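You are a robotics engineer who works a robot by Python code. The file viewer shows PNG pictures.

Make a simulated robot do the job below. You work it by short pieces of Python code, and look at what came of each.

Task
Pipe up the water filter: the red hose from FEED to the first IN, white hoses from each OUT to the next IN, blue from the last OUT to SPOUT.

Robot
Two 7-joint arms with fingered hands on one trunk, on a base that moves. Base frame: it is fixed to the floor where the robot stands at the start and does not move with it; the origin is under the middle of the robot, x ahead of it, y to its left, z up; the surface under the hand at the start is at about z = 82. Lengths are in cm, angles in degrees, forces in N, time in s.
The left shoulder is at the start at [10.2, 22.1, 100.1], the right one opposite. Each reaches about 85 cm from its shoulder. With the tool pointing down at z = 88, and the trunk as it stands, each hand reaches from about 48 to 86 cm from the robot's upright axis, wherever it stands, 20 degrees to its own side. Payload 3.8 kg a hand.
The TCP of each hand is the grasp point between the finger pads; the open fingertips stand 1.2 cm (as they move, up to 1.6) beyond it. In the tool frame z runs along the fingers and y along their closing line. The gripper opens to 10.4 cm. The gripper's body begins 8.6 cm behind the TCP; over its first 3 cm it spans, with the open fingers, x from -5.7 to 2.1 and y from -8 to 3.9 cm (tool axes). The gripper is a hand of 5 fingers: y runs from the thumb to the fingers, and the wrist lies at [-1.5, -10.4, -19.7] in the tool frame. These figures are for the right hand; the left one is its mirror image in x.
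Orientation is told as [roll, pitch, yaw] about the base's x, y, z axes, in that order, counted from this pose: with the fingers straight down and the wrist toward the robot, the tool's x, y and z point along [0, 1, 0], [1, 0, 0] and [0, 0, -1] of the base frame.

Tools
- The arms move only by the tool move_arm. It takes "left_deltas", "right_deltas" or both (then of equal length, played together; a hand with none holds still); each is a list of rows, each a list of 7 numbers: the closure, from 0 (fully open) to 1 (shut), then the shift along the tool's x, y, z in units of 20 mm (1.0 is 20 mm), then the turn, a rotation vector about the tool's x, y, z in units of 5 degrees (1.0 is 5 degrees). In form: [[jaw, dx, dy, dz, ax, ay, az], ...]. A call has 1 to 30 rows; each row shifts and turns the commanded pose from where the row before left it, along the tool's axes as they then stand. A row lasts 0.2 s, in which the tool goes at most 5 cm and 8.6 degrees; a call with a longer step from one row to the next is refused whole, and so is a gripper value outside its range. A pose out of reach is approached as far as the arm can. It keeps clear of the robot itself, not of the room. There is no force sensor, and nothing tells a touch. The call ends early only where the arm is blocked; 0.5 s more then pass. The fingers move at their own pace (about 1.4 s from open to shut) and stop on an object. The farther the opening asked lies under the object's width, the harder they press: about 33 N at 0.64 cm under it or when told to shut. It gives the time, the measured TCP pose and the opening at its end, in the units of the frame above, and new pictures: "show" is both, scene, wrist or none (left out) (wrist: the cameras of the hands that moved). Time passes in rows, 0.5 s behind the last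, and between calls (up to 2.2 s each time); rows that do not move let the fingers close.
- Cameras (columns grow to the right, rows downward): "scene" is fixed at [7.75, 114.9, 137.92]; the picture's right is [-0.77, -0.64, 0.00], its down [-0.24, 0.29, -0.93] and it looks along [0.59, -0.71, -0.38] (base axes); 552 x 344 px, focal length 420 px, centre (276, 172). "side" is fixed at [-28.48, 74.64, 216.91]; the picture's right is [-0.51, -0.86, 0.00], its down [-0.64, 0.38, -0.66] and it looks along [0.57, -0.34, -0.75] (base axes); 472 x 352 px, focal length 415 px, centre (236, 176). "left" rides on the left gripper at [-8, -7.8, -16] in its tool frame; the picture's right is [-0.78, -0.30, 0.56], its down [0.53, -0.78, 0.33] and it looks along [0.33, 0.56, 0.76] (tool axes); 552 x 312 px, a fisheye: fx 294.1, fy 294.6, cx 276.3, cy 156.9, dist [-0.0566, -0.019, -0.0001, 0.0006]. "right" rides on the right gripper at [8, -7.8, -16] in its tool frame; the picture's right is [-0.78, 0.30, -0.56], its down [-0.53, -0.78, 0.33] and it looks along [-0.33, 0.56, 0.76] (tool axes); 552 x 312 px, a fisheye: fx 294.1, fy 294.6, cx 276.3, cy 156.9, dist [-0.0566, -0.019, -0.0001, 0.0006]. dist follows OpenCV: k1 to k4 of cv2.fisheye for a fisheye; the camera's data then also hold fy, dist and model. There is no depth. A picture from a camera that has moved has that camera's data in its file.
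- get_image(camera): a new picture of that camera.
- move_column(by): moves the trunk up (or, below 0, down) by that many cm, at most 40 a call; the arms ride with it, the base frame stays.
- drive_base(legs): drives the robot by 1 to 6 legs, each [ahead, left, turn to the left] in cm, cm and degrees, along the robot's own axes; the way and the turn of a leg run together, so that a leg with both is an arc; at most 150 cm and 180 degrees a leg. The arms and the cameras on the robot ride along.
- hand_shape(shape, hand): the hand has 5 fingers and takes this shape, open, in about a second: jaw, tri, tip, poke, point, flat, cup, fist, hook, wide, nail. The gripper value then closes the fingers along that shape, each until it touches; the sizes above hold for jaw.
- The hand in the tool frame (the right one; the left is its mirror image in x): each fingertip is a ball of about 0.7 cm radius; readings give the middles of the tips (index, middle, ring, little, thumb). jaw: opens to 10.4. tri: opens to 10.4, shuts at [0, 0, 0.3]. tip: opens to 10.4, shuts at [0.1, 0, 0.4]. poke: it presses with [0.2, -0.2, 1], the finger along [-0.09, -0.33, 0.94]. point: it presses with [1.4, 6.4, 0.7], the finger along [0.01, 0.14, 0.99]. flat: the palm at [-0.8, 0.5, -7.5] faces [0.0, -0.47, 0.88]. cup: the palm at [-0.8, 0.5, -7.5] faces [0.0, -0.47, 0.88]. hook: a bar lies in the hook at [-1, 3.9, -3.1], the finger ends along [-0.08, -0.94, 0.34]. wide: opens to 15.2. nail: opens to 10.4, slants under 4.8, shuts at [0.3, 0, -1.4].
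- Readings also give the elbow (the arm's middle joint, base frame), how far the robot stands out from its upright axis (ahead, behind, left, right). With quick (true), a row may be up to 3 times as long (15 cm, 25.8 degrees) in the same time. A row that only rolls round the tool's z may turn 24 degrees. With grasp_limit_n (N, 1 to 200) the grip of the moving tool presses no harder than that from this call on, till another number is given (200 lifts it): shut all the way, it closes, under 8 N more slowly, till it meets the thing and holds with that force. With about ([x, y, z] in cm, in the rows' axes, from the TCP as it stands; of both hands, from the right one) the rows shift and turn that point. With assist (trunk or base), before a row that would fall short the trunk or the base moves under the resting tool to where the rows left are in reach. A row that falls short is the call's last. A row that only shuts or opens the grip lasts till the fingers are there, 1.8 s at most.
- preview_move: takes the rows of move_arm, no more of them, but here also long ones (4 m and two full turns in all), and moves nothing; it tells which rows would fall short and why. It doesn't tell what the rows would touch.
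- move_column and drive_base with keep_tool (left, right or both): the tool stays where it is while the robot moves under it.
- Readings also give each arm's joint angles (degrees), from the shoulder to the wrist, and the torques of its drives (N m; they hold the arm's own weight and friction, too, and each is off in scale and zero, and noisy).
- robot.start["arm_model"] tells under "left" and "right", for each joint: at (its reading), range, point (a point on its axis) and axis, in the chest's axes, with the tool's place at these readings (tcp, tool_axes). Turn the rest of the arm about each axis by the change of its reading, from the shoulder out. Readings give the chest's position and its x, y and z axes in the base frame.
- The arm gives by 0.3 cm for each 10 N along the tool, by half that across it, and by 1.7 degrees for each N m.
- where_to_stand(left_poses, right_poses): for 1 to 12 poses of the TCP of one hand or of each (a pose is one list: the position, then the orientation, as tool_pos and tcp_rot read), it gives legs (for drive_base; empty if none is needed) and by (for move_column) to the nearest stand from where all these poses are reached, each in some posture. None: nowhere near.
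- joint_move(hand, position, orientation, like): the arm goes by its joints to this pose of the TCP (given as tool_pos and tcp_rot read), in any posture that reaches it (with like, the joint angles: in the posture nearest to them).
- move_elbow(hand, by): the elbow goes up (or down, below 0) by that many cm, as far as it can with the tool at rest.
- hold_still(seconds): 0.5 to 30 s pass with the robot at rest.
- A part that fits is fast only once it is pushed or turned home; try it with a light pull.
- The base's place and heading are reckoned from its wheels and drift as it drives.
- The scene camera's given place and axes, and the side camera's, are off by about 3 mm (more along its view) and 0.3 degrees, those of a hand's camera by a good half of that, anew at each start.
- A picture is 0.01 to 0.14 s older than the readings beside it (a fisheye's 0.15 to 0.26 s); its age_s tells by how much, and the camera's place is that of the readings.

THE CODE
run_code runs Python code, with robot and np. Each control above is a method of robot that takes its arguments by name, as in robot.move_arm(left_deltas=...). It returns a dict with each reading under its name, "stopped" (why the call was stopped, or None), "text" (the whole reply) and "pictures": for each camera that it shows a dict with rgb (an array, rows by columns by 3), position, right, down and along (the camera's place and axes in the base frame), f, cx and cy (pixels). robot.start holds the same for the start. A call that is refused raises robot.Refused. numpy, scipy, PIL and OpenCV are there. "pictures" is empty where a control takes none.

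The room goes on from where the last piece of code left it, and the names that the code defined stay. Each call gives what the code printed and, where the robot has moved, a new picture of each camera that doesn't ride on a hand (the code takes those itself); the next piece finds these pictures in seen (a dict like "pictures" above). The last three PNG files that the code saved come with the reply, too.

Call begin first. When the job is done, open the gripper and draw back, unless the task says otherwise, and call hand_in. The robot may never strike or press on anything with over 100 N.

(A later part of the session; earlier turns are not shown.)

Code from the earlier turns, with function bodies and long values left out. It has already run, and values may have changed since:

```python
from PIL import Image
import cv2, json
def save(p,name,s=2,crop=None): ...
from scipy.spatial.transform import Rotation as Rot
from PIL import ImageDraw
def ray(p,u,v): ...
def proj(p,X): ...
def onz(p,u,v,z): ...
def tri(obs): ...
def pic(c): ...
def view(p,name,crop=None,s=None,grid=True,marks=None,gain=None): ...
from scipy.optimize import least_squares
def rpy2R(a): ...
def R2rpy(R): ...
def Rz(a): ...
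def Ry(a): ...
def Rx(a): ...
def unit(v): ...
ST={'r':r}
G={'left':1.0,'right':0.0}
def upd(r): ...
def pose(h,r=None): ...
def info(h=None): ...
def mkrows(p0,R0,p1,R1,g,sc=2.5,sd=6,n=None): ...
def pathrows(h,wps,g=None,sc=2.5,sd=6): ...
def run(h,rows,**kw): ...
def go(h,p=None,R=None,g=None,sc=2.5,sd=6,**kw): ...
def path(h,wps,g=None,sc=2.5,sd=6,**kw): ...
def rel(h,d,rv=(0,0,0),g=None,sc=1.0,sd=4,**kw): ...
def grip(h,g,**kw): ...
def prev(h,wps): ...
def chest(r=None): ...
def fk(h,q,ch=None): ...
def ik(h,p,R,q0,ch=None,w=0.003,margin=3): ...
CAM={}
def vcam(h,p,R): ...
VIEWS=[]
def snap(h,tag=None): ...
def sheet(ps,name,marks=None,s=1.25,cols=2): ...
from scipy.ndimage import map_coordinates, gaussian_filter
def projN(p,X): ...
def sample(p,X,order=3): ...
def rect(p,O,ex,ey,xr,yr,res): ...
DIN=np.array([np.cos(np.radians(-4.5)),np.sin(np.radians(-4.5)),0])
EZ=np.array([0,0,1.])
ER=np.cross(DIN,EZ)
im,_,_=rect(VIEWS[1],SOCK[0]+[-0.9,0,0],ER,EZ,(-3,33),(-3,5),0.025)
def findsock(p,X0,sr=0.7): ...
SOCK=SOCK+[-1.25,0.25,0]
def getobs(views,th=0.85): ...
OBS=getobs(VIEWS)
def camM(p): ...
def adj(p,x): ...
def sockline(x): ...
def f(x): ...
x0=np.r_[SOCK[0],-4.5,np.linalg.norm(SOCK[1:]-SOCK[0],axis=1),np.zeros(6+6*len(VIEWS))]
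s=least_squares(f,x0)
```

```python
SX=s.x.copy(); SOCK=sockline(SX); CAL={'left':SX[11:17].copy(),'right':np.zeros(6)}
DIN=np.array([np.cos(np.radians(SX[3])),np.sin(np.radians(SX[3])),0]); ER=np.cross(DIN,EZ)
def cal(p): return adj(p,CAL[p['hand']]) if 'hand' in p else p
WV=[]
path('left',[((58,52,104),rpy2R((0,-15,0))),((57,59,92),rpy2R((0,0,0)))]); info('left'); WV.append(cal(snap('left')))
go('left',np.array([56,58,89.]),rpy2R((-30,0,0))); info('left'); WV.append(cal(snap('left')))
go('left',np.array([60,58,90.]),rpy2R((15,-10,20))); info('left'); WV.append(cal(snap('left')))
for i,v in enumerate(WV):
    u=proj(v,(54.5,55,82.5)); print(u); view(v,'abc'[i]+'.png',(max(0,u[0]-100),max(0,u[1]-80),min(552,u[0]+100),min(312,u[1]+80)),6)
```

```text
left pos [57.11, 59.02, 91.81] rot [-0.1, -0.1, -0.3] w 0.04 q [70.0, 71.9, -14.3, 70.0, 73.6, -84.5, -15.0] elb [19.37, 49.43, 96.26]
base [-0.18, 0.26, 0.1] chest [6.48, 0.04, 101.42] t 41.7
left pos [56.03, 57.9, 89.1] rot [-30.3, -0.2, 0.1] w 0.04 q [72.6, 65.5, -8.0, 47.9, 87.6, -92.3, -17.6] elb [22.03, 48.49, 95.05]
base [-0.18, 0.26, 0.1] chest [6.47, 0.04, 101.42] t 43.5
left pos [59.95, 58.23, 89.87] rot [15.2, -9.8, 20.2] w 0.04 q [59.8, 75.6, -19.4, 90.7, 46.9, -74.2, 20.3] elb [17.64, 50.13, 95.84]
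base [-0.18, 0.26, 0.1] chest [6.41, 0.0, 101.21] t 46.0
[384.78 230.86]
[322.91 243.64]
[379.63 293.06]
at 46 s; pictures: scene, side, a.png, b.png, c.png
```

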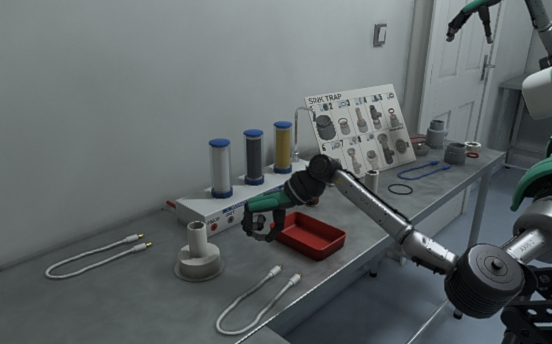

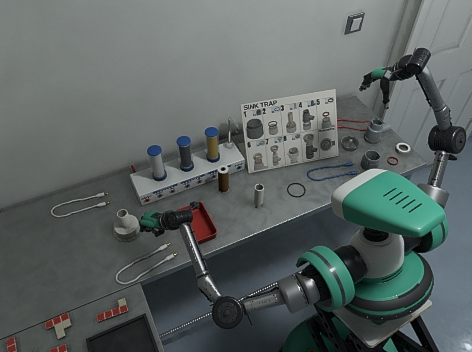

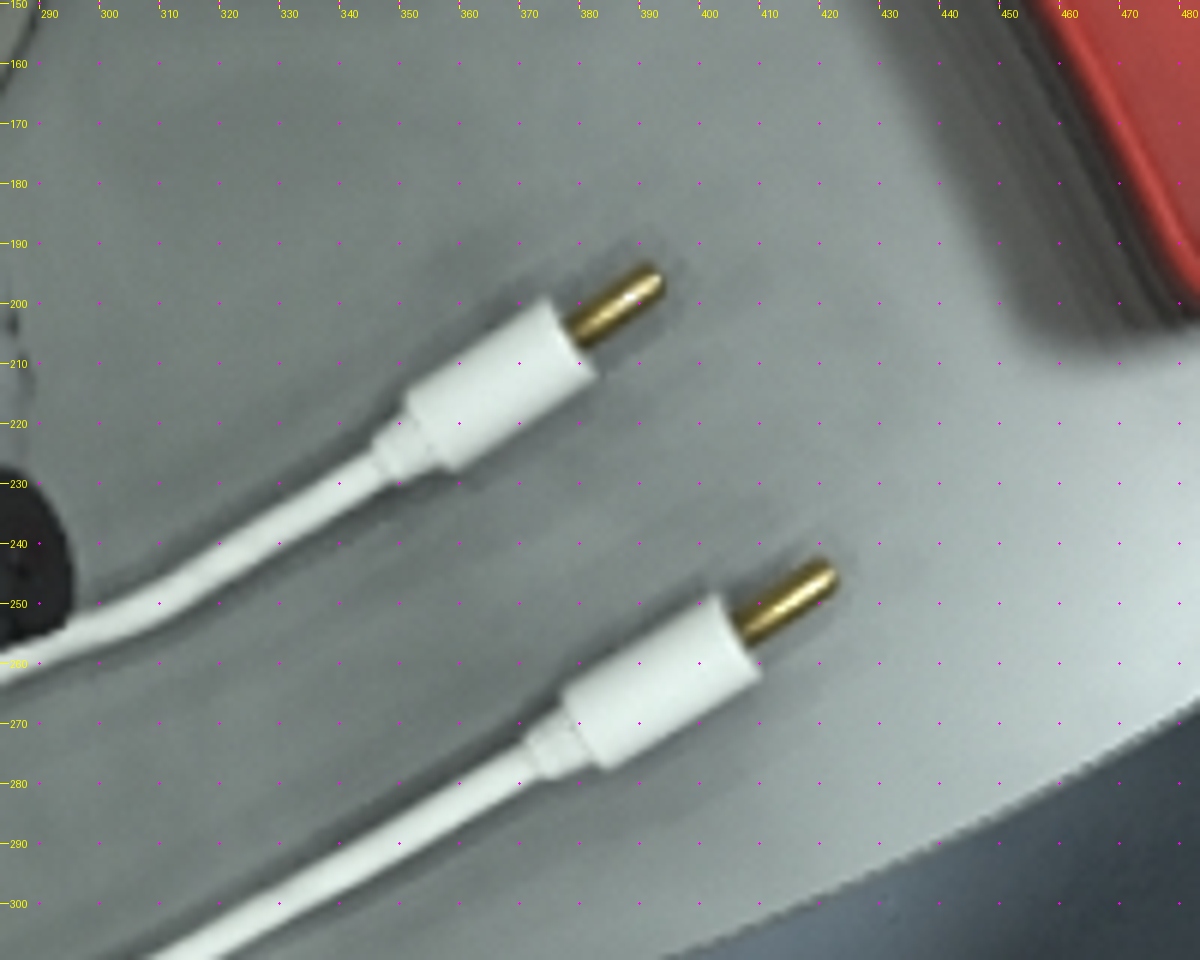

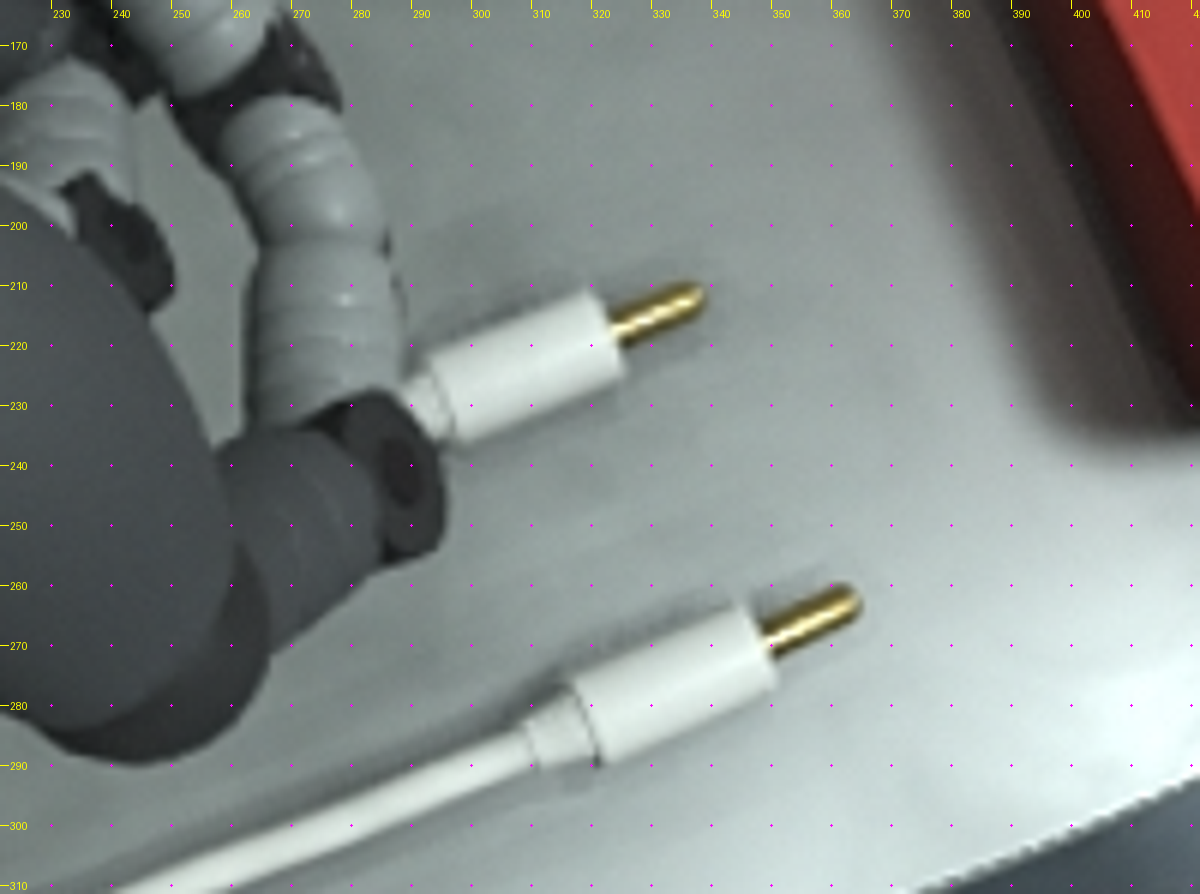

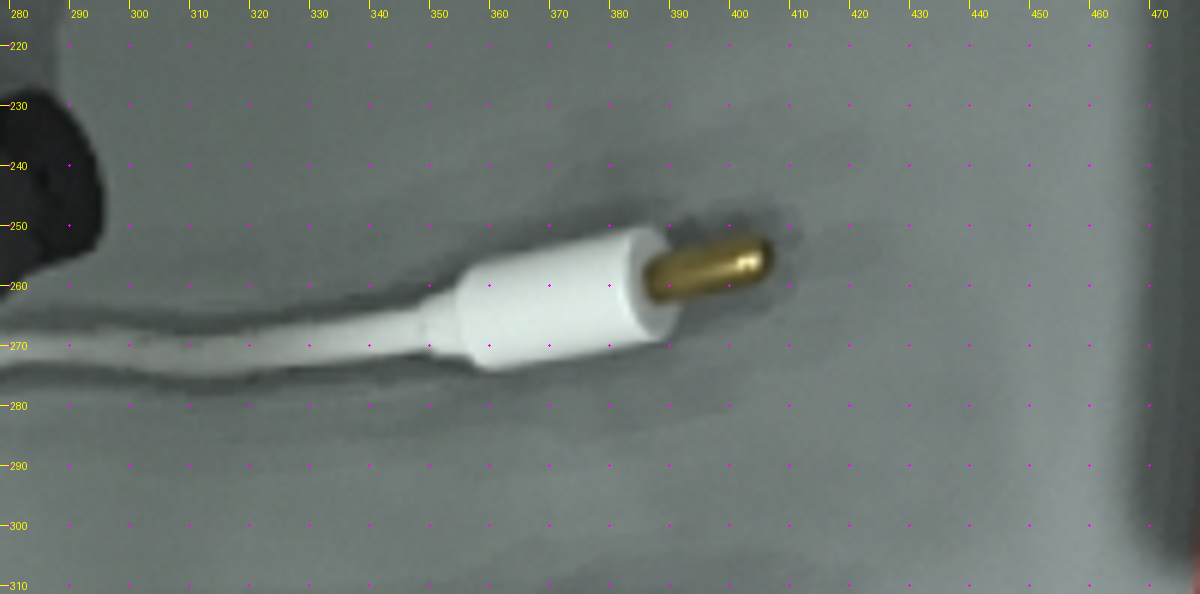

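```python
tipc,_=t=tri([(WV[0],391.5,196),(WV[1],336.5,212),(WV[2],404,255.3)]);print('tip centre',t)
ff,_=t=tri([(WV[0],378.5,205.3),(WV[1],322.3,218),(WV[2],387,259.8)]);print('front',t)
bb,_=t=tri([(WV[0],355.3,222),(WV[1],296,228.8),(WV[2],358.5,265.5)]);print('back',t)
print(np.linalg.norm(tipc-ff),np.linalg.norm(ff-bb))
z=ff[2]
print('dia',np.linalg.norm(onz(WV[0],374.3,199,z)-onz(WV[0],383,211.3,z)),np.linalg.norm(onz(WV[0],350.7,216.5,z)-onz(WV[0],359.5,228,z)))
print('pin',np.linalg.norm(onz(WV[0],383.3,198.6,z)-onz(WV[0],387,203.7,z)),'end',np.linalg.norm(onz(WV[0],393.8,194.6,z)-ff))
print('collar',np.linalg.norm(onz(WV[0],348,226.7,z)-bb))
print(tri([(WV[0],420.5,245.2),(WV[1],362.3,262.6)]),tri([(WV[0],406.5,255),(WV[1],348.3,269.6)]),tri([(WV[0],381,271),(WV[1],319.7,282.6)]))
```

```text
tip centre (array([56.95, 52.94, 82.53]), [1.62, 1.92, 1.98])
front (array([56.83, 54.35, 82.59]), [1.65, 1.84, 1.76])
back (array([56.63, 56.87, 82.68]), [1.98, 1.97, 2.23])
1.4132260303456952 2.5294464115529287
dia 1.4311038390910813 1.4051285639364202
pin 0.5960546907188272 end 1.5101588872688647
collar 0.9812109214036224
(array([51.59, 52.69, 83.29]), [0.79, 0.78]) (array([51.45, 54.05, 83.56]), [0.76, 0.77]) (array([51.29, 56.52, 83.45]), [0.76, 0.8])
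at 46 s; pictures: none, as the robot has not moved
```

```python
def uncal(p):
    x=CAL[p['hand']]; c=dict(p); M=camM(p)@Rot.from_rotvec(x[3:6],degrees=True).as_matrix().T; c['position']=p['position']-M@x[:3]; c['right'],c['down'],c['along']=M.T; return c
WVr=[uncal(v) for v in WV]
PT=[[(0,391.5,196),(1,336.5,212),(2,404,255.3)],[(0,378.5,205.3),(1,322.3,218),(2,387,259.8)],[(0,420.5,245.2),(1,362.3,262.6)],[(0,406.5,255),(1,348.3,269.6)]]
def f2(x,pr=0.2):
    S=sockline(x); out=[]
    for vi,si,uv,sc in OBS:
        c=adj(VIEWS[vi],x[11:17]); out+=list((proj(c,S[si])-uv)/0.25)
    for k,o in enumerate(PT):
        for vi,u,v in o: out+=list((proj(adj(WVr[vi],x[11:17]),x[17+3*k:20+3*k])-[u,v])/0.4)
    out+=list(x[11:14]/pr)+list(x[14:17]/pr)+[(x[9]-x[8]-5.45)*10]
    return np.array(out)
for pr in [0.2,1.0]:
    s=least_squares(f2,np.r_[SX[:17],tipc,ff,51.6,52.7,82.6,51.4,54,82.6],args=(pr,)); print(s.x[:17]); print(s.x[17:].reshape(-1,3)); print(np.std(s.fun[:2*len(OBS)])*0.25, s.fun[2*len(OBS):-7]*0.4)
for v in WVr:
    p,R=v['tcp']; print(R.T@(v['position']-p), Rot.from_matrix(CAM['left'][1].T@R.T@camM(v)).as_rotvec(degrees=True))
```

```text
[79.23 52.67 84.38 -4.95  5.49 10.88 17.47 22.87 29.39 34.88 41.37  0.   -0.05  0.18 -0.04  0.14 -0.01]
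[[57.11 53.08 82.58]
 [56.98 54.49 82.66]
 [51.76 52.8  83.13]
 [51.62 54.18 83.43]]
0.2927618808327299 [ 1.   -0.67 -1.53 -0.78  0.14  1.1   1.06 -0.64 -1.41 -0.67  0.03  0.99  0.45  0.55 -0.36 -0.59  0.43  0.55 -0.34 -0.58]
[79.24 52.67 84.39 -4.97  5.49 10.88 17.47 22.87 29.39 34.88 41.37 -0.01 -0.07  0.19 -0.06  0.17  0.  ]
[[57.12 53.08 82.59]
 [56.99 54.49 82.67]
 [51.77 52.81 83.13]
 [51.63 54.18 83.43]]
0.2940971242376401 [ 0.97 -0.66 -1.52 -0.79  0.15  1.11  1.04 -0.63 -1.4  -0.67  0.04  1.    0.44  0.54 -0.36 -0.59  0.42  0.54 -0.33 -0.57]
[ -7.8   -7.79 -15.93] [ 0.13  0.02 -0.07]
[ -7.91  -7.82 -15.96] [-0.05  0.02  0.  ]
[ -8.16  -7.68 -15.96] [0.23 0.16 0.14]
at 46 s; pictures: none, as the robot has not moved
```

```python
def hold(s=0.5): return upd(robot.hold_still(seconds=s))
hold(1.0); v=snap('left'); print(v['position']-WVr[2]['position'], Rot.from_matrix(camM(v).T@camM(WVr[2])).as_rotvec(degrees=True), v['age_s'],WVr[2]['age_s'])
def shift(a,b,crop):
    x0,y0,x1,y1=crop; A=cv2.cvtColor(a['rgb'],cv2.COLOR_RGB2GRAY).astype(np.float32)[y0:y1,x0:x1];B=cv2.cvtColor(b['rgb'],cv2.COLOR_RGB2GRAY).astype(np.float32)[y0:y1,x0:x1]
    w=np.eye(2,3,dtype=np.float32); cc,w=cv2.findTransformECC(A,B,w,cv2.MOTION_TRANSLATION); return w[:,2],cc
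print(shift(WVr[2],v,(340,235,420,285)),shift(WVr[2],v,(440,150,540,300)))
info('left')
go('left',np.array([57,59,92.]),rpy2R((0,0,0))); a=snap('left'); hold(1.0); b=snap('left'); info('left')
print(shift(a,b,(340,180,430,290)), a['position'],b['position'])
for w in (a,b):
    print('pred',proj(w,onz(WVr[0],391.5,196,82.55))-[391.5,196], 'seen',shift(WVr[0],w,(340,180,410,235)))
```

```text
[-0.01  0.    0.  ] [-0.03 -0.08 -0.05] 0.241 0.254
(array([-0.39,  0.08], dtype=float32), 0.9912737421085354) (array([-0.26,  0.31], dtype=float32), 0.9806750867233989)
left pos [59.95, 58.22, 89.82] rot [15.2, -9.8, 19.9] w 0.04 q [59.7, 75.6, -19.4, 90.7, 47.0, -74.1, 20.1] elb [17.64, 50.13, 95.84]
base [-0.18, 0.26, 0.1] chest [6.4, 0.02, 101.21] t 49.4
left pos [56.87, 58.86, 92.29] rot [0.3, 0.2, -0.1] w 0.04 q [70.6, 72.2, -14.7, 70.8, 73.3, -85.0, -14.2] elb [19.83, 49.59, 96.25]
base [-0.18, 0.26, 0.1] chest [6.4, 0.02, 101.21] t 52.6
(array([ 0.11, -0.14], dtype=float32), 0.9950315327118683) [ 49.16  50.88 108.09] [ 49.2   50.85 108.14]
pred [-2.02  0.2 ] seen (array([-0.57, -0.03], dtype=float32), 0.9977953630534642)
pred [-1.73  0.56] seen (array([-0.45, -0.12], dtype=float32), 0.9732277413151044)
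at 53 s; pictures: scene, side
```

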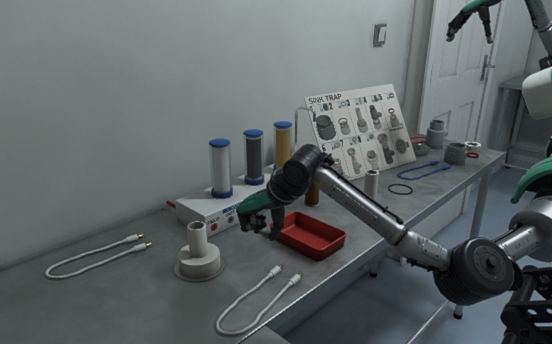

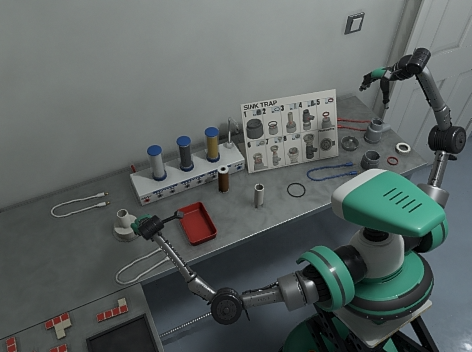

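```python
CAL['left']=np.array([0.08,0.02,0.19,-0.02,0.13,-0.05]); SX[:11]=[79.26,52.65,84.25,-4.9,5.5,10.9,17.5,22.9,29.45,34.9,41.45]; SOCK=sockline(SX)
DIN=np.array([np.cos(np.radians(SX[3])),np.sin(np.radians(SX[3])),0]); ER=np.cross(DIN,EZ)
GP=np.array([0,0,0.37])
def RB_(h,d,al=30,opt='B'):
    d=unit(d); up=unit(EZ-d*(d@EZ)); a=np.radians(al)
    z=np.sin(a)*d-np.cos(a)*up; x=np.cos(a)*d+np.sin(a)*up
    if (h=='left')==(opt=='B'): x=-x
    return np.array([x,np.cross(z,x),z]).T
def dirv(a): return np.array([np.cos(np.radians(a)),np.sin(np.radians(a)),0])
def shape(h,s):
    r=upd(robot.hand_shape(shape=s,hand=h)); G[h]=0.0; return r
def tips(h,r=None):
    r=r or ST['r']; return np.array(r[h+'_fingertips'])
def tipsW(h):
    p,R=pose(h); return p+tips(h)@R.T
def zoom(v,X,name,w=70,hh=50,s=8,marks=None,**k):
    u=proj(v,X) if len(X)==3 else np.array(X); x0=int(np.clip(u[0]-w,0,v['rgb'].shape[1]-2*w)); y0=int(np.clip(u[1]-hh,0,v['rgb'].shape[0]-2*hh))
    return view(v,name,(x0,y0,x0+2*w,y0+2*hh),s,marks=marks,**k)
shape('left','tip'); grip('left',0.66)
pc=np.array([56.85,55.7,82.6]); d=unit([0.085,-1,0]); R=RB_('left',d,30)
go('left',pc-R@GP+[0,0,3.0],R); hold(); info('left'); print(tips('left'))
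v=cal(snap('left')); zoom(v,pc,'a.png',marks=[pc,pc+d*2.85,*tipsW('left')[[0,4]]]); zoom(pic('scene'),pc+[0,0,4],'b.png',60,45,8)
```

```text
left pos [57.0, 55.95, 85.64] rot [-30.3, 0.2, 4.9] w 3.48 q [54.8, 68.3, -2.4, 60.4, 93.3, -81.8, -9.0] elb [19.08, 49.26, 93.15]
base [-0.18, 0.26, 0.1] chest [6.4, 0.02, 101.21] t 59.9
[[-0.1   2.54  0.39]
 [ 0.91 -0.37 -4.72]
 [ 2.53 -0.67 -5.53]
 [ 3.6  -0.78 -6.29]
 [-0.03 -2.58  0.3 ]]
at 60 s; pictures: scene, side, a.png, b.png
```

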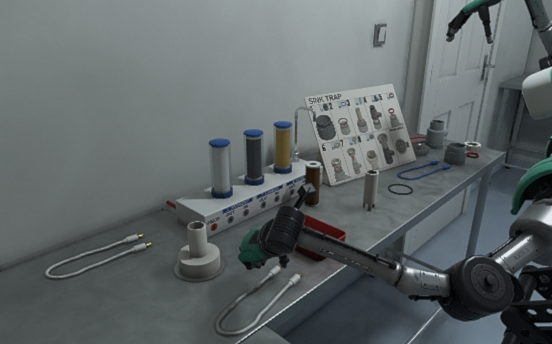

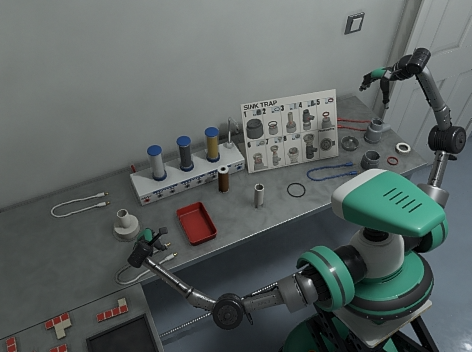

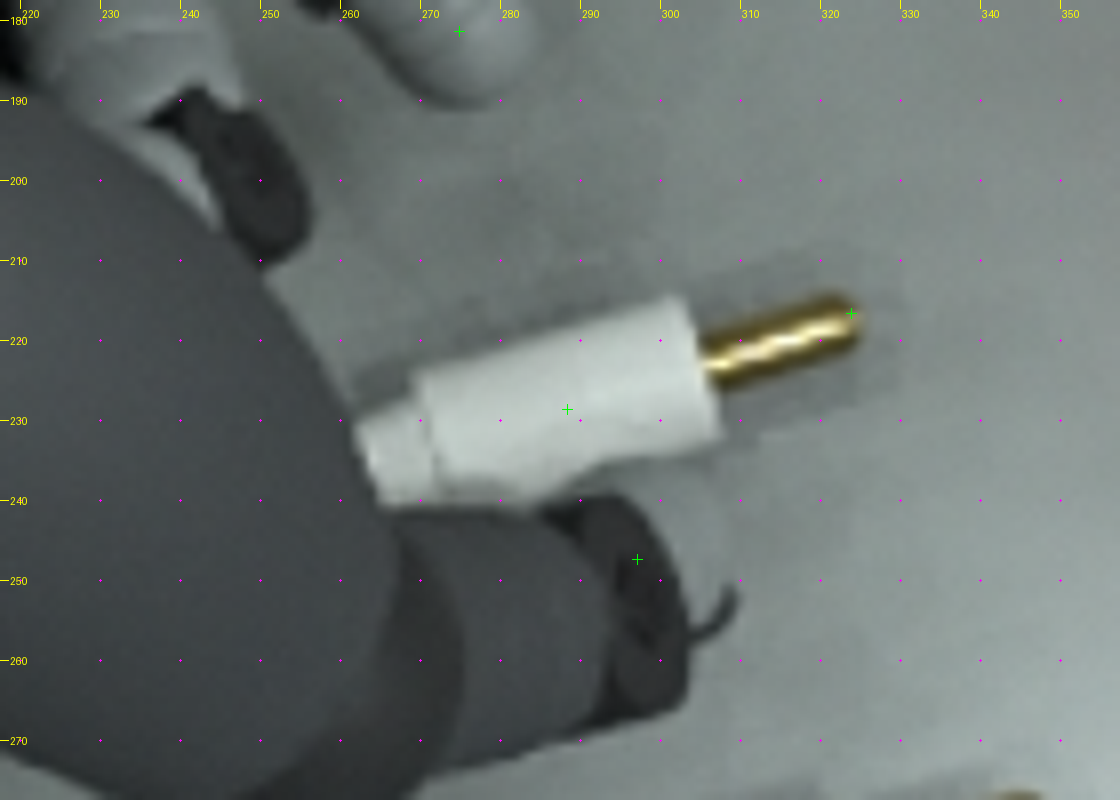

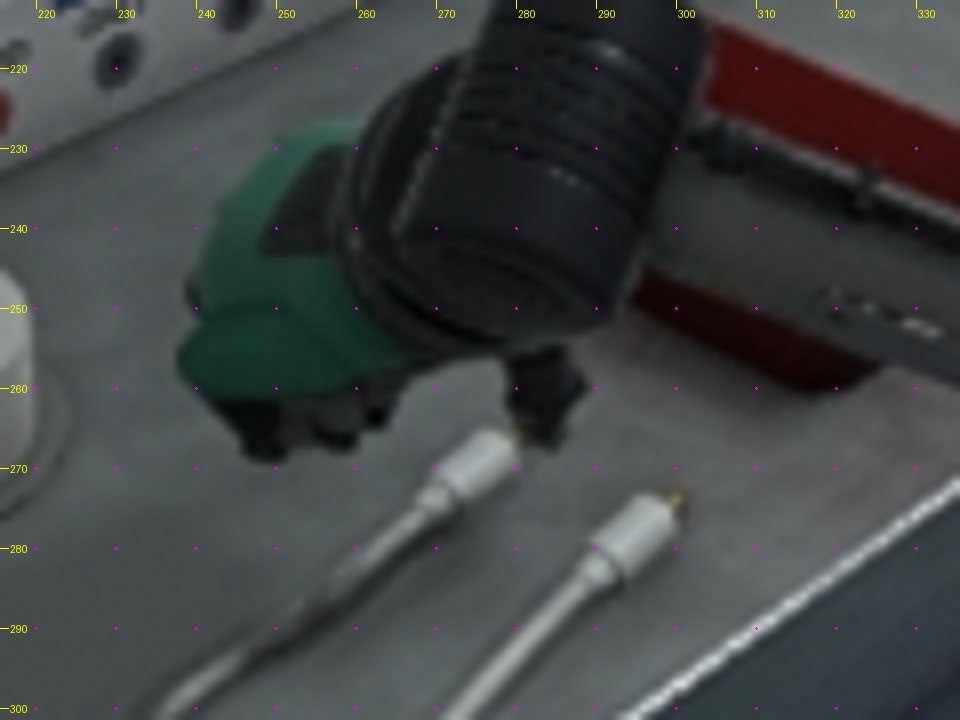

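```python
def view(p,name,crop=None,s=None,grid=True,marks=None,gain=None,lines=None):
    a=np.asarray(p['rgb'])
    if crop is None: crop=(0,0,a.shape[1],a.shape[0])
    x0,y0,x1,y1=[int(c) for c in crop]
    if s is None: s=max(1,int(min(1400/(x1-x0),1000/(y1-y0))))
    im=Image.fromarray(a.astype(np.uint8)).crop((x0,y0,x1,y1))
    if gain:
        b=np.asarray(im).astype(np.float32); lo,hi=np.percentile(b,0.5),np.percentile(b,99.8)
        im=Image.fromarray(np.clip((b-lo)/(hi-lo)*255,0,255).astype(np.uint8))
    im=im.resize((int(im.width*s),int(im.height*s)),Image.BICUBIC)
    dr=ImageDraw.Draw(im)
    T=lambda q:((q[0]-x0+0.5)*s,(q[1]-y0+0.5)*s)
    if grid:
        st=10 if (x1-x0)<=200 else (20 if (x1-x0)<=320 else 50)
        for x in range((x0+st-1)//st*st,x1,st):
            X=(x-x0+0.5)*s; dr.line([(X,0),(X,8)],fill=(255,255,0)); dr.text((X+2,8),str(x),fill=(255,255,0))
            for y in range((y0+st-1)//st*st,y1,st):
                Y=(y-y0+0.5)*s; dr.point([(X,Y),(X+1,Y),(X,Y+1),(X-1,Y),(X,Y-1)],fill=(255,0,255))
        for y in range((y0+st-1)//st*st,y1,st):
            Y=(y-y0+0.5)*s; dr.line([(0,Y),(8,Y)],fill=(255,255,0)); dr.text((10,Y-5),str(y),fill=(255,255,0))
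    for m in (marks if marks is not None else []):
        X,Y=T(proj(p,m) if len(m)==3 else m)
        dr.line([(X-6,Y),(X+6,Y)],fill=(0,255,0),width=2);dr.line([(X,Y-6),(X,Y+6)],fill=(0,255,0),width=2)
    for L in (lines or []):
        dr.line([T(q) for q in projN(p,np.array(L))],fill=(0,255,255),width=2)
    if name: im.save(name)
    return im
def plugl(v,F,d):
    # outline of a plug whose body front centre is F, direction d
    d=unit(d); w=unit(np.cross(d,F-v['position'])); n=np.cross(d,w); L=[]
    for s in(1,-1):
        L.append([F+s*0.7*w,F-2.5*d+s*0.7*w]); L.append([F+s*0.3*w,F+1.35*d+s*0.3*w])
    t=np.linspace(0,2*np.pi,25)
    for o in(0,-2.5): L.append([F+o*d+0.7*(np.cos(a)*w+np.sin(a)*n) for a in t])
    L.append([F+1.3*d+0.3*(np.cos(a)*w+np.sin(a)*d) for a in np.linspace(0,np.pi,9)])
    return L
def side(ims,name):
    im=Image.new('RGB',(sum(i.width for i in ims),max(i.height for i in ims))); x=0
    for i in ims: im.paste(i,(x,0)); x+=i.width
    im.save(name)
F=onz(v,304.9,223,82.6); T_=onz(v,322.3,217.8,82.6); print(F,T_)
pc=F-1.3*d
go('left',pc-R@GP+[0,0,0.8],R,sc=1); info('left')
rel('left',pc-R@GP-pose('left')[0],sc=0.4); hold(); info('left'); v1=cal(snap('left')); print(tipsW('left')[[0,4]])
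r=grip('left',1.0,grasp_limit_n=12); hold(); info('left'); v2=cal(snap('left')); print(tips('left')[[0,4]])
side([zoom(k,pc,None,50,40,7,lines=plugl(k,F,d)) for k in (v1,v2)],'a.png')
```

```text
[56.98 54.39 82.6 ] [57.03 53.   82.6 ]
left pos [56.82, 55.8, 83.72] rot [-29.9, -0.3, 4.9] w 3.48 q [49.2, 68.8, -1.2, 61.7, 95.6, -78.3, -10.3] elb [18.09, 49.35, 92.31]
base [-0.18, 0.26, 0.1] chest [6.33, 0.05, 101.28] t 60.7
left pos [57.03, 55.92, 83.14] rot [-29.8, -0.3, 4.9] w 3.54 q [49.0, 68.4, -1.2, 61.2, 95.5, -78.1, -10.9] elb [18.55, 48.94, 92.24]
base [-0.18, 0.26, 0.1] chest [6.33, 0.02, 101.28] t 62.1
[[59.59 55.86 82.86]
 [54.58 55.44 82.94]]
left pos [57.0, 55.9, 83.12] rot [-29.7, -0.4, 4.9] w 0.65 q [48.7, 68.5, -1.0, 61.3, 95.6, -78.0, -10.9] elb [18.03, 49.3, 91.99]
base [-0.18, 0.26, 0.1] chest [6.32, 0.01, 101.28] t 63.9
[[-0.08  0.92  0.42]
 [-0.29 -1.46  0.28]]
at 64 s; pictures: scene, side, a.png
```

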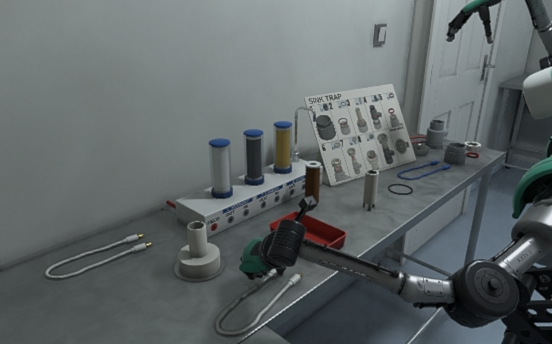

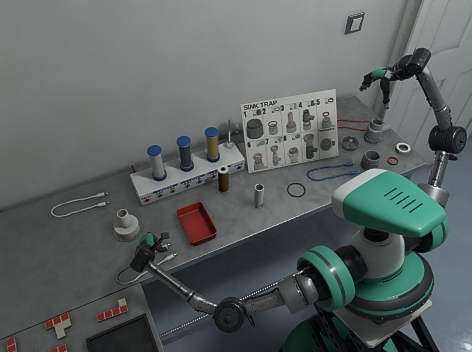

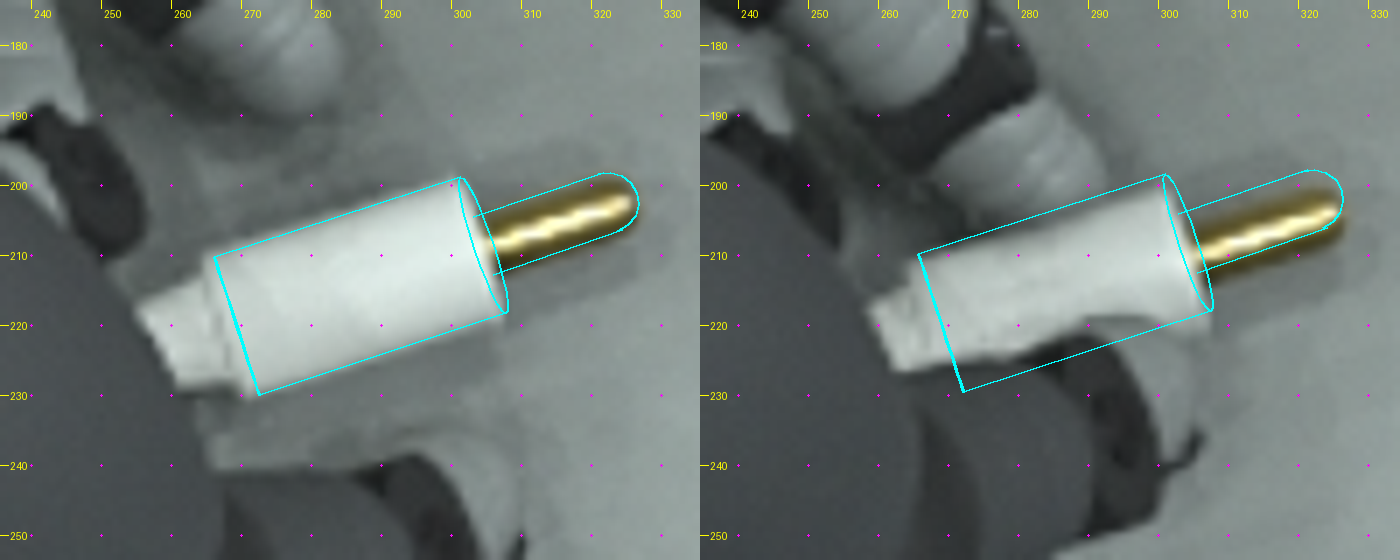

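```python
rel('left',[0,0,1.5],sc=0.5); hold(); info('left'); v3=cal(snap('left')); print(tips('left')[[0,4]])
rel('left',[0,0,3],sc=0.8); hold(); info('left'); v4=cal(snap('left')); print(tips('left')[[0,4]])
side([zoom(k,(290,212),None,50,40,7) for k in (v3,v4)],'a.png'); zoom(pic('scene'),pc+[0,0,4],'b.png',60,45,8)
```

```text
left pos [56.91, 55.89, 84.43] rot [-29.9, -0.3, 4.8] w 0.76 q [50.7, 68.9, -1.6, 61.5, 95.2, -79.2, -9.9] elb [18.37, 49.46, 92.63]
base [-0.18, 0.26, 0.1] chest [6.37, 0.05, 101.27] t 65.7
[[-0.07  1.04  0.41]
 [-0.1  -1.48  0.36]]
left pos [56.92, 55.83, 87.59] rot [-29.9, -0.3, 4.8] w 0.59 q [56.9, 69.3, -3.7, 61.0, 93.6, -82.5, -7.9] elb [19.11, 49.3, 93.6]
base [-0.18, 0.26, 0.1] chest [6.37, 0.05, 101.27] t 67.4
[[-0.07  1.04  0.41]
 [-0.09 -1.55  0.42]]
at 68 s; pictures: scene, side, a.png, b.png
```

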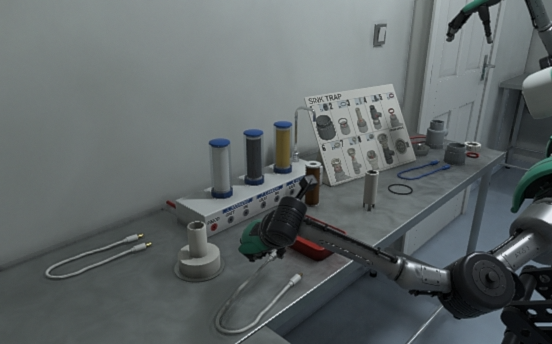

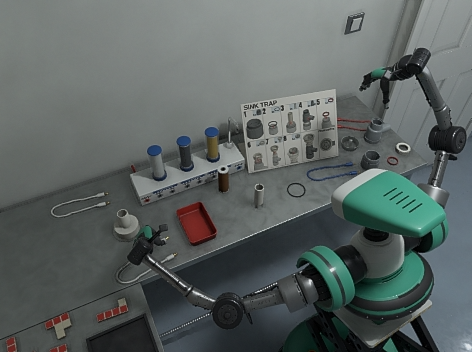

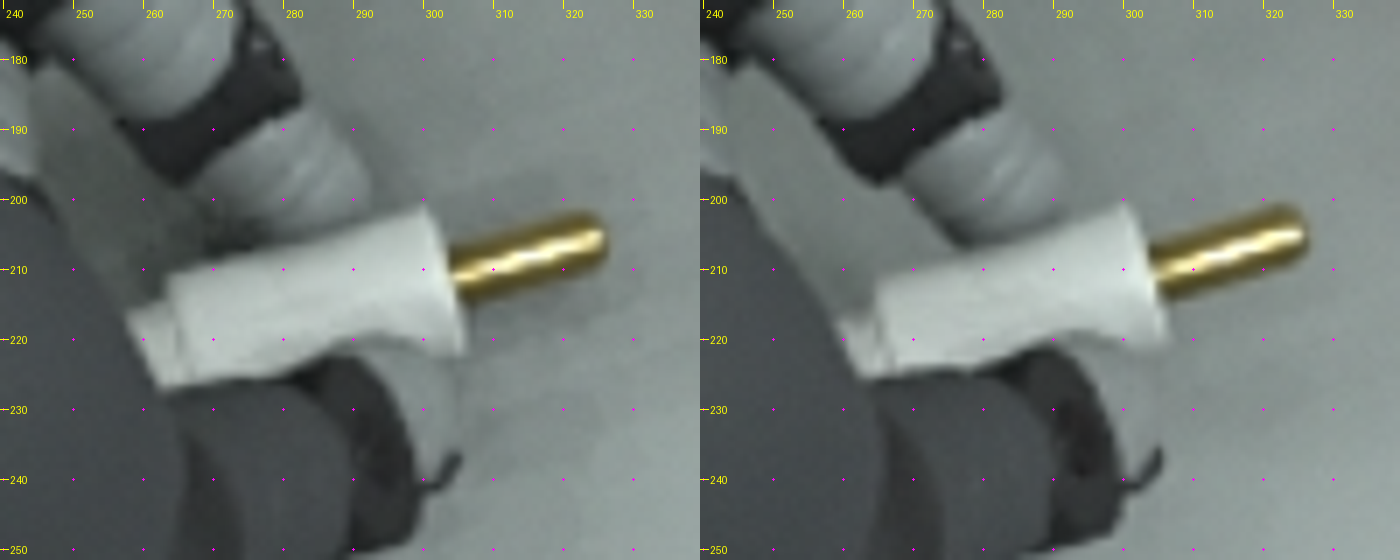

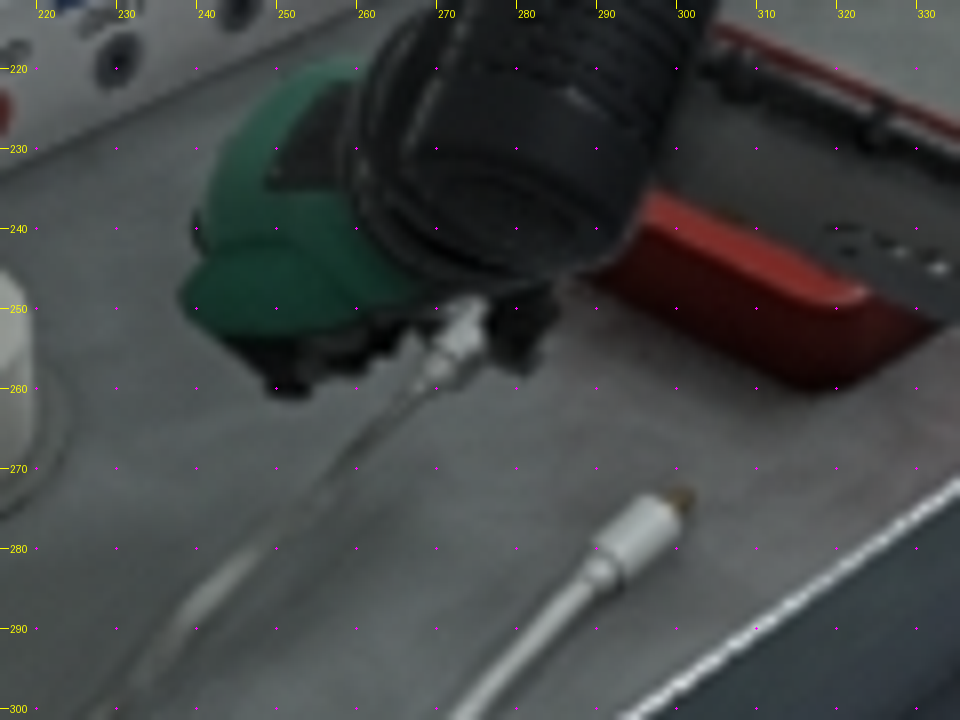

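```python
rel('left',[0,6,16],sc=1.5); hold(1.5); info('left'); v5=cal(snap('left')); print(tips('left')[[0,4]])
side([zoom(k,(290,212),None,50,40,7) for k in (v4,v5)],'a.png'); side([zoom(pic('scene'),(55,64,92),None,70,80,5),zoom(pic('side'),(55,64,92),None,60,60,5)],'b.png')
```

```text
left pos [56.71, 60.7, 100.19] rot [-30.0, -0.3, 4.8] w 0.67 q [122.6, 55.8, -26.9, 15.3, 63.0, -98.7, -23.9] elb [26.81, 45.43, 106.62]
base [-0.18, 0.26, 0.1] chest [6.37, 0.05, 101.27] t 71.8
[[-0.19  1.01  0.35]
 [-0.21 -1.48  0.24]]
at 73 s; pictures: scene, side, a.png, b.png
```

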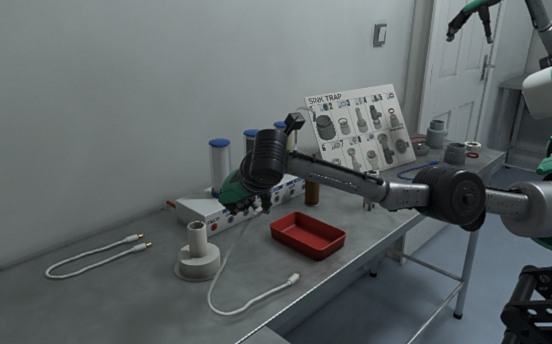

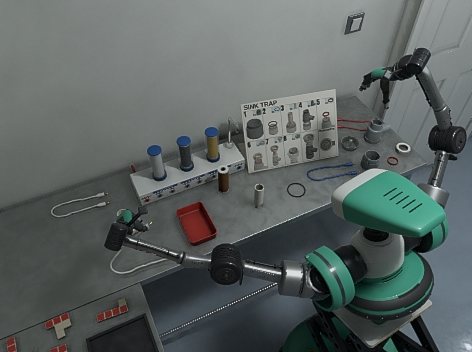

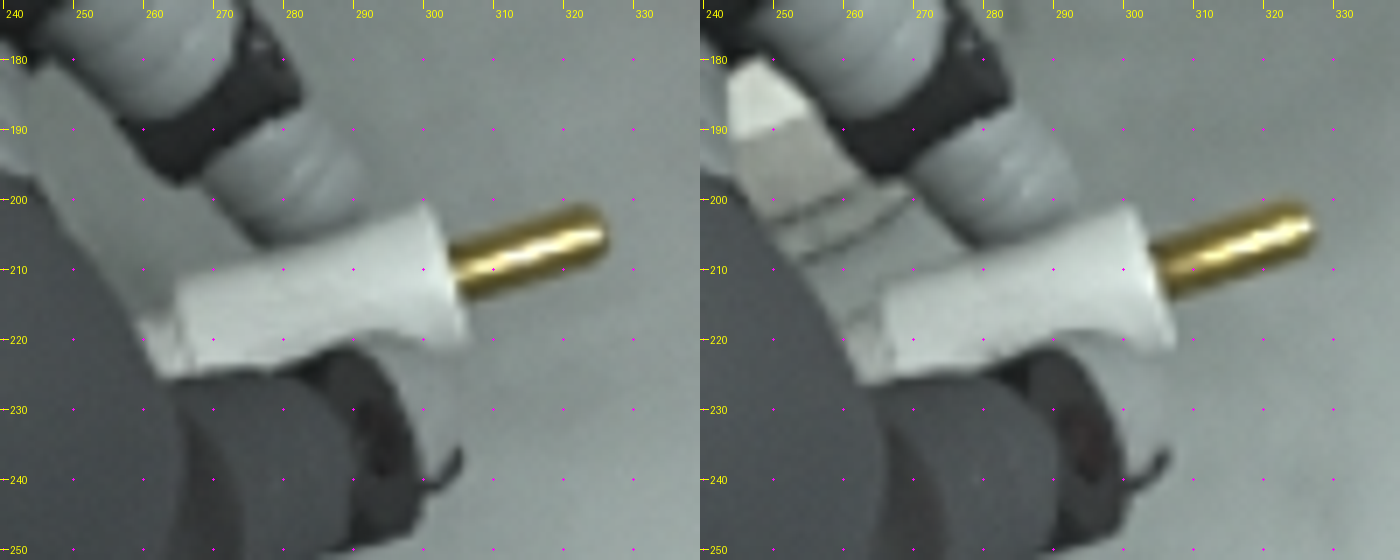

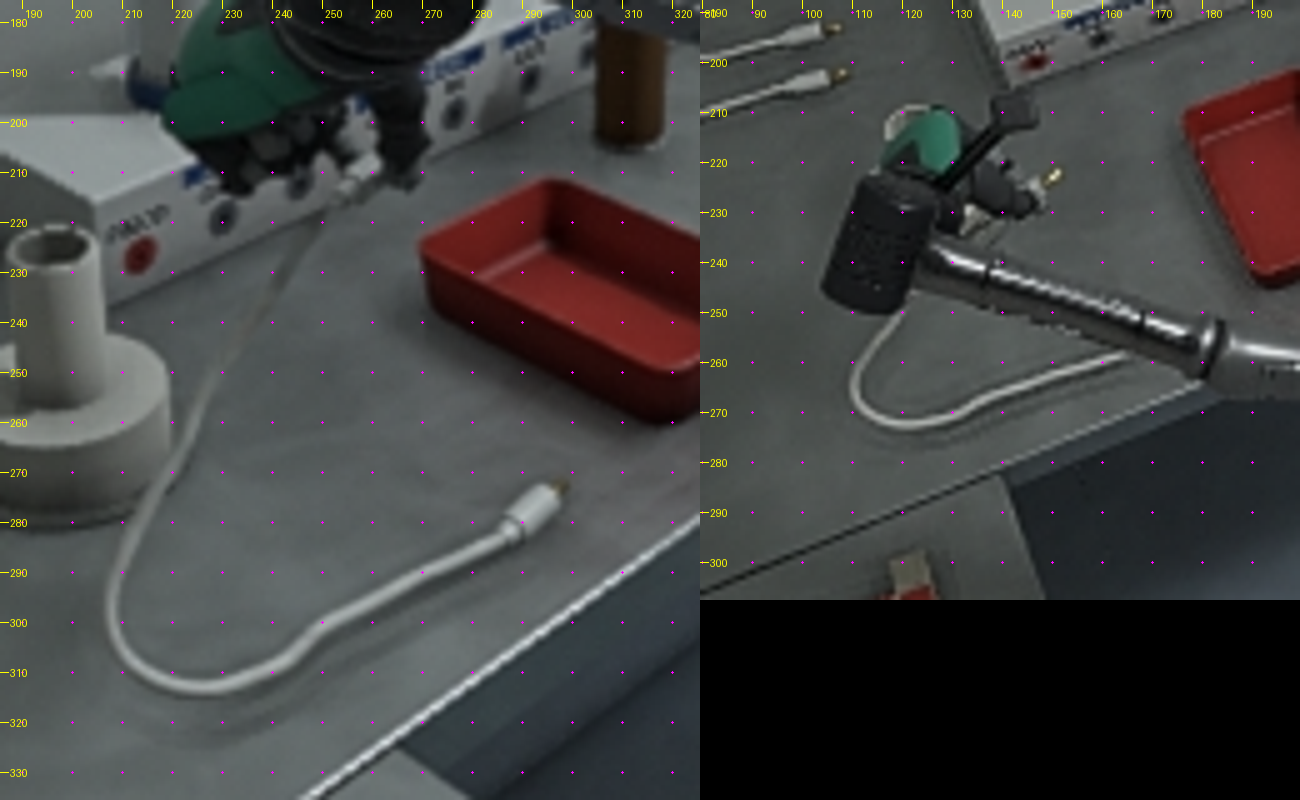

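```python
print(ST['r']['text'][:300])
go('left',np.array([56.9,55.9,88.]),R,sc=1.5); info('left')
go('left',np.array([56.9,55.9,84.2]),R,sc=0.8); info('left')
rel('left',[0,0,83.15-pose('left')[0][2]],sc=0.4); info('left')
grip('left',0.66); rel('left',[0,0,5]); hold(); info('left'); v=cal(snap('left')); view(v,'a.png',None,2.5)
```

```text
clock: 71.8
left_tool_pos: [56.71, 60.7, 100.19]
left_tcp_rot: [-30.0, -0.3, 4.8]
left_width: 0.67
left_shape: tip
left_fingertips: [[-0.19, 1.01, 0.35], [0.75, -0.21, -5.75], [2.51, -0.54, -6.62], [3.73, -0.61, -7.0], [-0.21, -1.48, 0.24]]
left_joint angles: [122.6, 55.8, -26.9, 15.3, 63.0, -98.7, 
left pos [56.98, 55.92, 87.98] rot [-29.9, 0.1, 4.9] w 0.64 q [58.8, 68.7, -3.7, 60.4, 92.1, -84.2, -7.5] elb [19.46, 49.31, 93.61]
base [-0.18, 0.26, 0.1] chest [6.5, -0.08, 101.29] t 77.7
left pos [56.96, 55.91, 84.28] rot [-29.9, 0.1, 5.0] w 0.64 q [51.3, 67.8, -0.6, 61.0, 93.5, -80.4, -9.8] elb [18.53, 48.99, 92.16]
base [-0.18, 0.26, 0.1] chest [6.5, -0.06, 101.28] t 79.2
left pos [56.86, 55.77, 83.27] rot [-29.9, 0.0, 5.0] w 0.72 q [49.3, 67.4, 0.3, 61.3, 93.8, -79.3, -10.5] elb [18.35, 49.13, 91.96]
base [-0.18, 0.26, 0.1] chest [6.46, -0.11, 101.3] t 80.3
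left pos [56.79, 55.77, 88.07] rot [-30.0, 0.1, 4.9] w 3.67 q [58.2, 68.6, -2.7, 60.8, 91.8, -84.4, -7.3] elb [19.12, 49.24, 93.54]
base [-0.18, 0.26, 0.1] chest [6.49, -0.07, 101.29] t 84.1
at 84 s; pictures: scene, side, a.png
```

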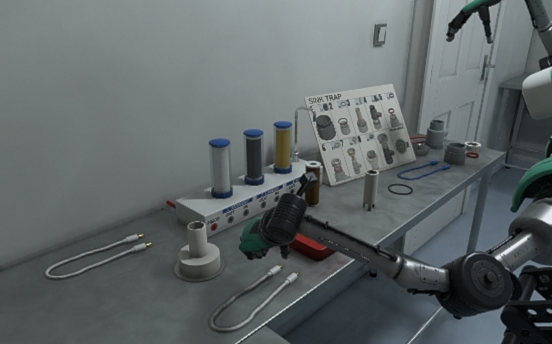

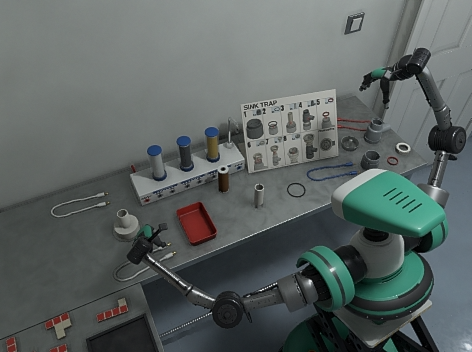

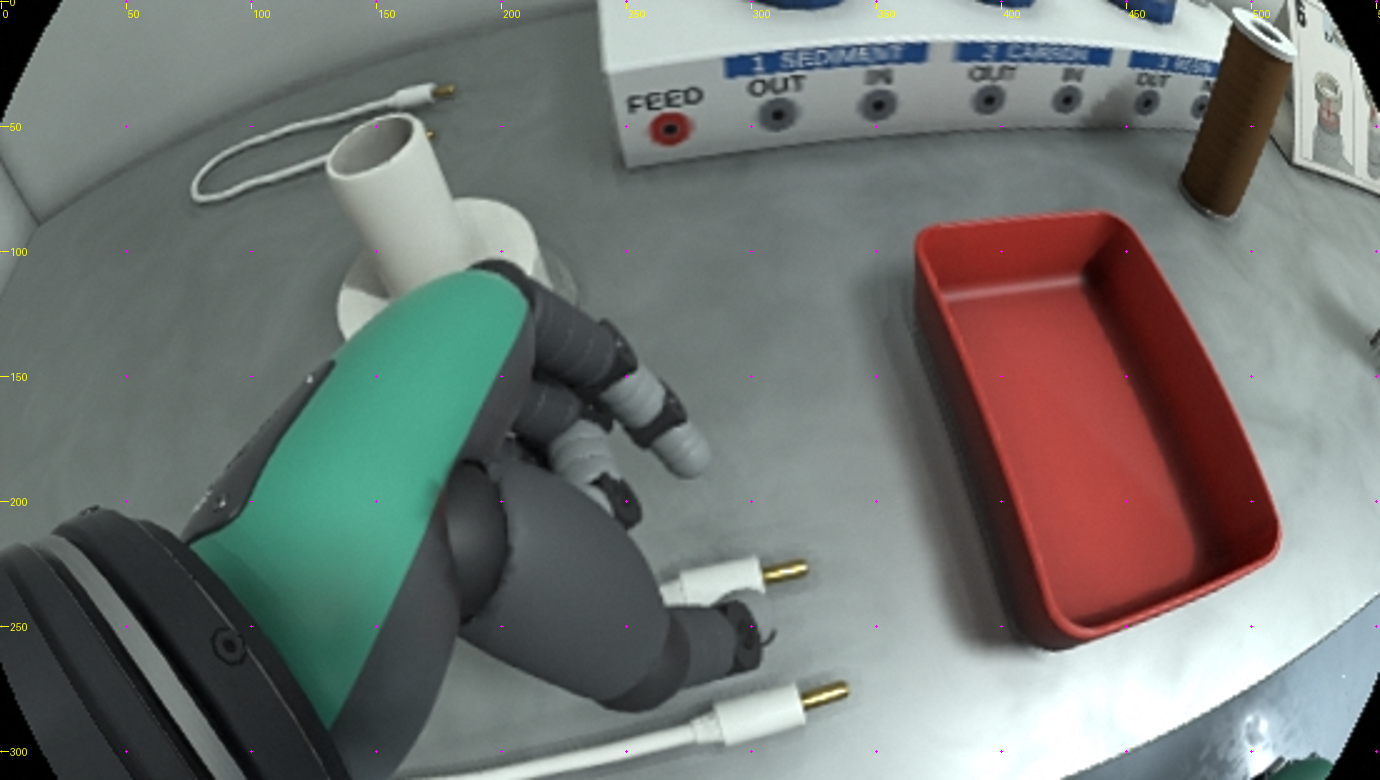

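```python
path('left',[((56,52,100),RB_('left',d,15)),((52,36,112),rpy2R((0,-15,0)))]); hold(); LV=[cal(snap('left'))]
shape('right','tip'); grip('right',0.66)
prev('right',[((60,-50,115),rpy2R((0,-10,0)))])
go('right',np.array([60,-52,114.]),rpy2R((0,-10,0))); hold(); info(); RV=[snap('right')]
go('right',np.array([62,-56,108.]),rpy2R((0,-15,-35))); hold(); info('right'); RV.append(snap('right'))
view(RV[0],'a.png',None,2.5); view(RV[1],'b.png',None,2.5); view(LV[0],'c.png',None,2.5)
```

```text
right hand would fall short: row 1 (row 1: joint 7 at its end (1 is at the shoulder); short by 8.0 cm and 3.0 degrees; another posture of the arm reaches the last pose; with assist the robot looks for a place from which the rows are in reach)
right fingertips at the last pose, as now bent (base frame): [[62.5, -50.1, 115.0], [58.7, -51.0, 119.5], [58.3, -52.6, 120.2], [58.1, -53.8, 120.8], [57.4, -50.1, 114.2]]
!! off target by 9.66
clock: 93.8
left_tool_pos: [51.8, 36.14, 111.98]
left_tcp_rot: [0.4, -15.2, -0.1]
left_width: 3.67
left_shape: tip
left_fingertips: [[0.01, 2.53, 0.45], [0.78, -0.41, -4.71], [2.44, -0.83, -5.56], [3.62, -0.79, -6.18], [0.04, -2.63, 0.34]]
left_joint angles: [96.2, 64.7, -18.5, 107.3, 70.1, -104.7, 24.0]
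left_joint torques: [9.07, 1.77, 5.04, 0.33, -0.33, 0.85, 0.05]
left_elbow: [23.9, 48.17, 99.7
left pos [51.8, 36.13, 111.98] rot [0.4, -15.2, -0.1] w 3.67 q [96.2, 64.7, -18.5, 107.3, 70.1, -104.7, 24.0] elb [23.9, 48.17, 99.72]
right pos [55.95, -43.89, 117.84] rot [0.2, -6.9, -0.2] w 3.29 q [153.6, 62.7, -85.8, 70.1, -91.4, 94.7, -172.3] elb [21.49, -46.79, 111.25]
base [-0.18, 0.26, 0.1] chest [6.43, 0.01, 101.46] t 94.3
right pos [62.08, -56.31, 107.94] rot [0.1, -15.4, -34.9] w 3.29 q [144.5, 70.7, -95.2, 75.9, -117.2, 78.1, -144.8] elb [20.55, -48.79, 107.03]
base [-0.18, 0.26, 0.1] chest [6.34, 0.08, 101.57] t 96.7
at 97 s; pictures: scene, side, a.png, b.png, c.png
```

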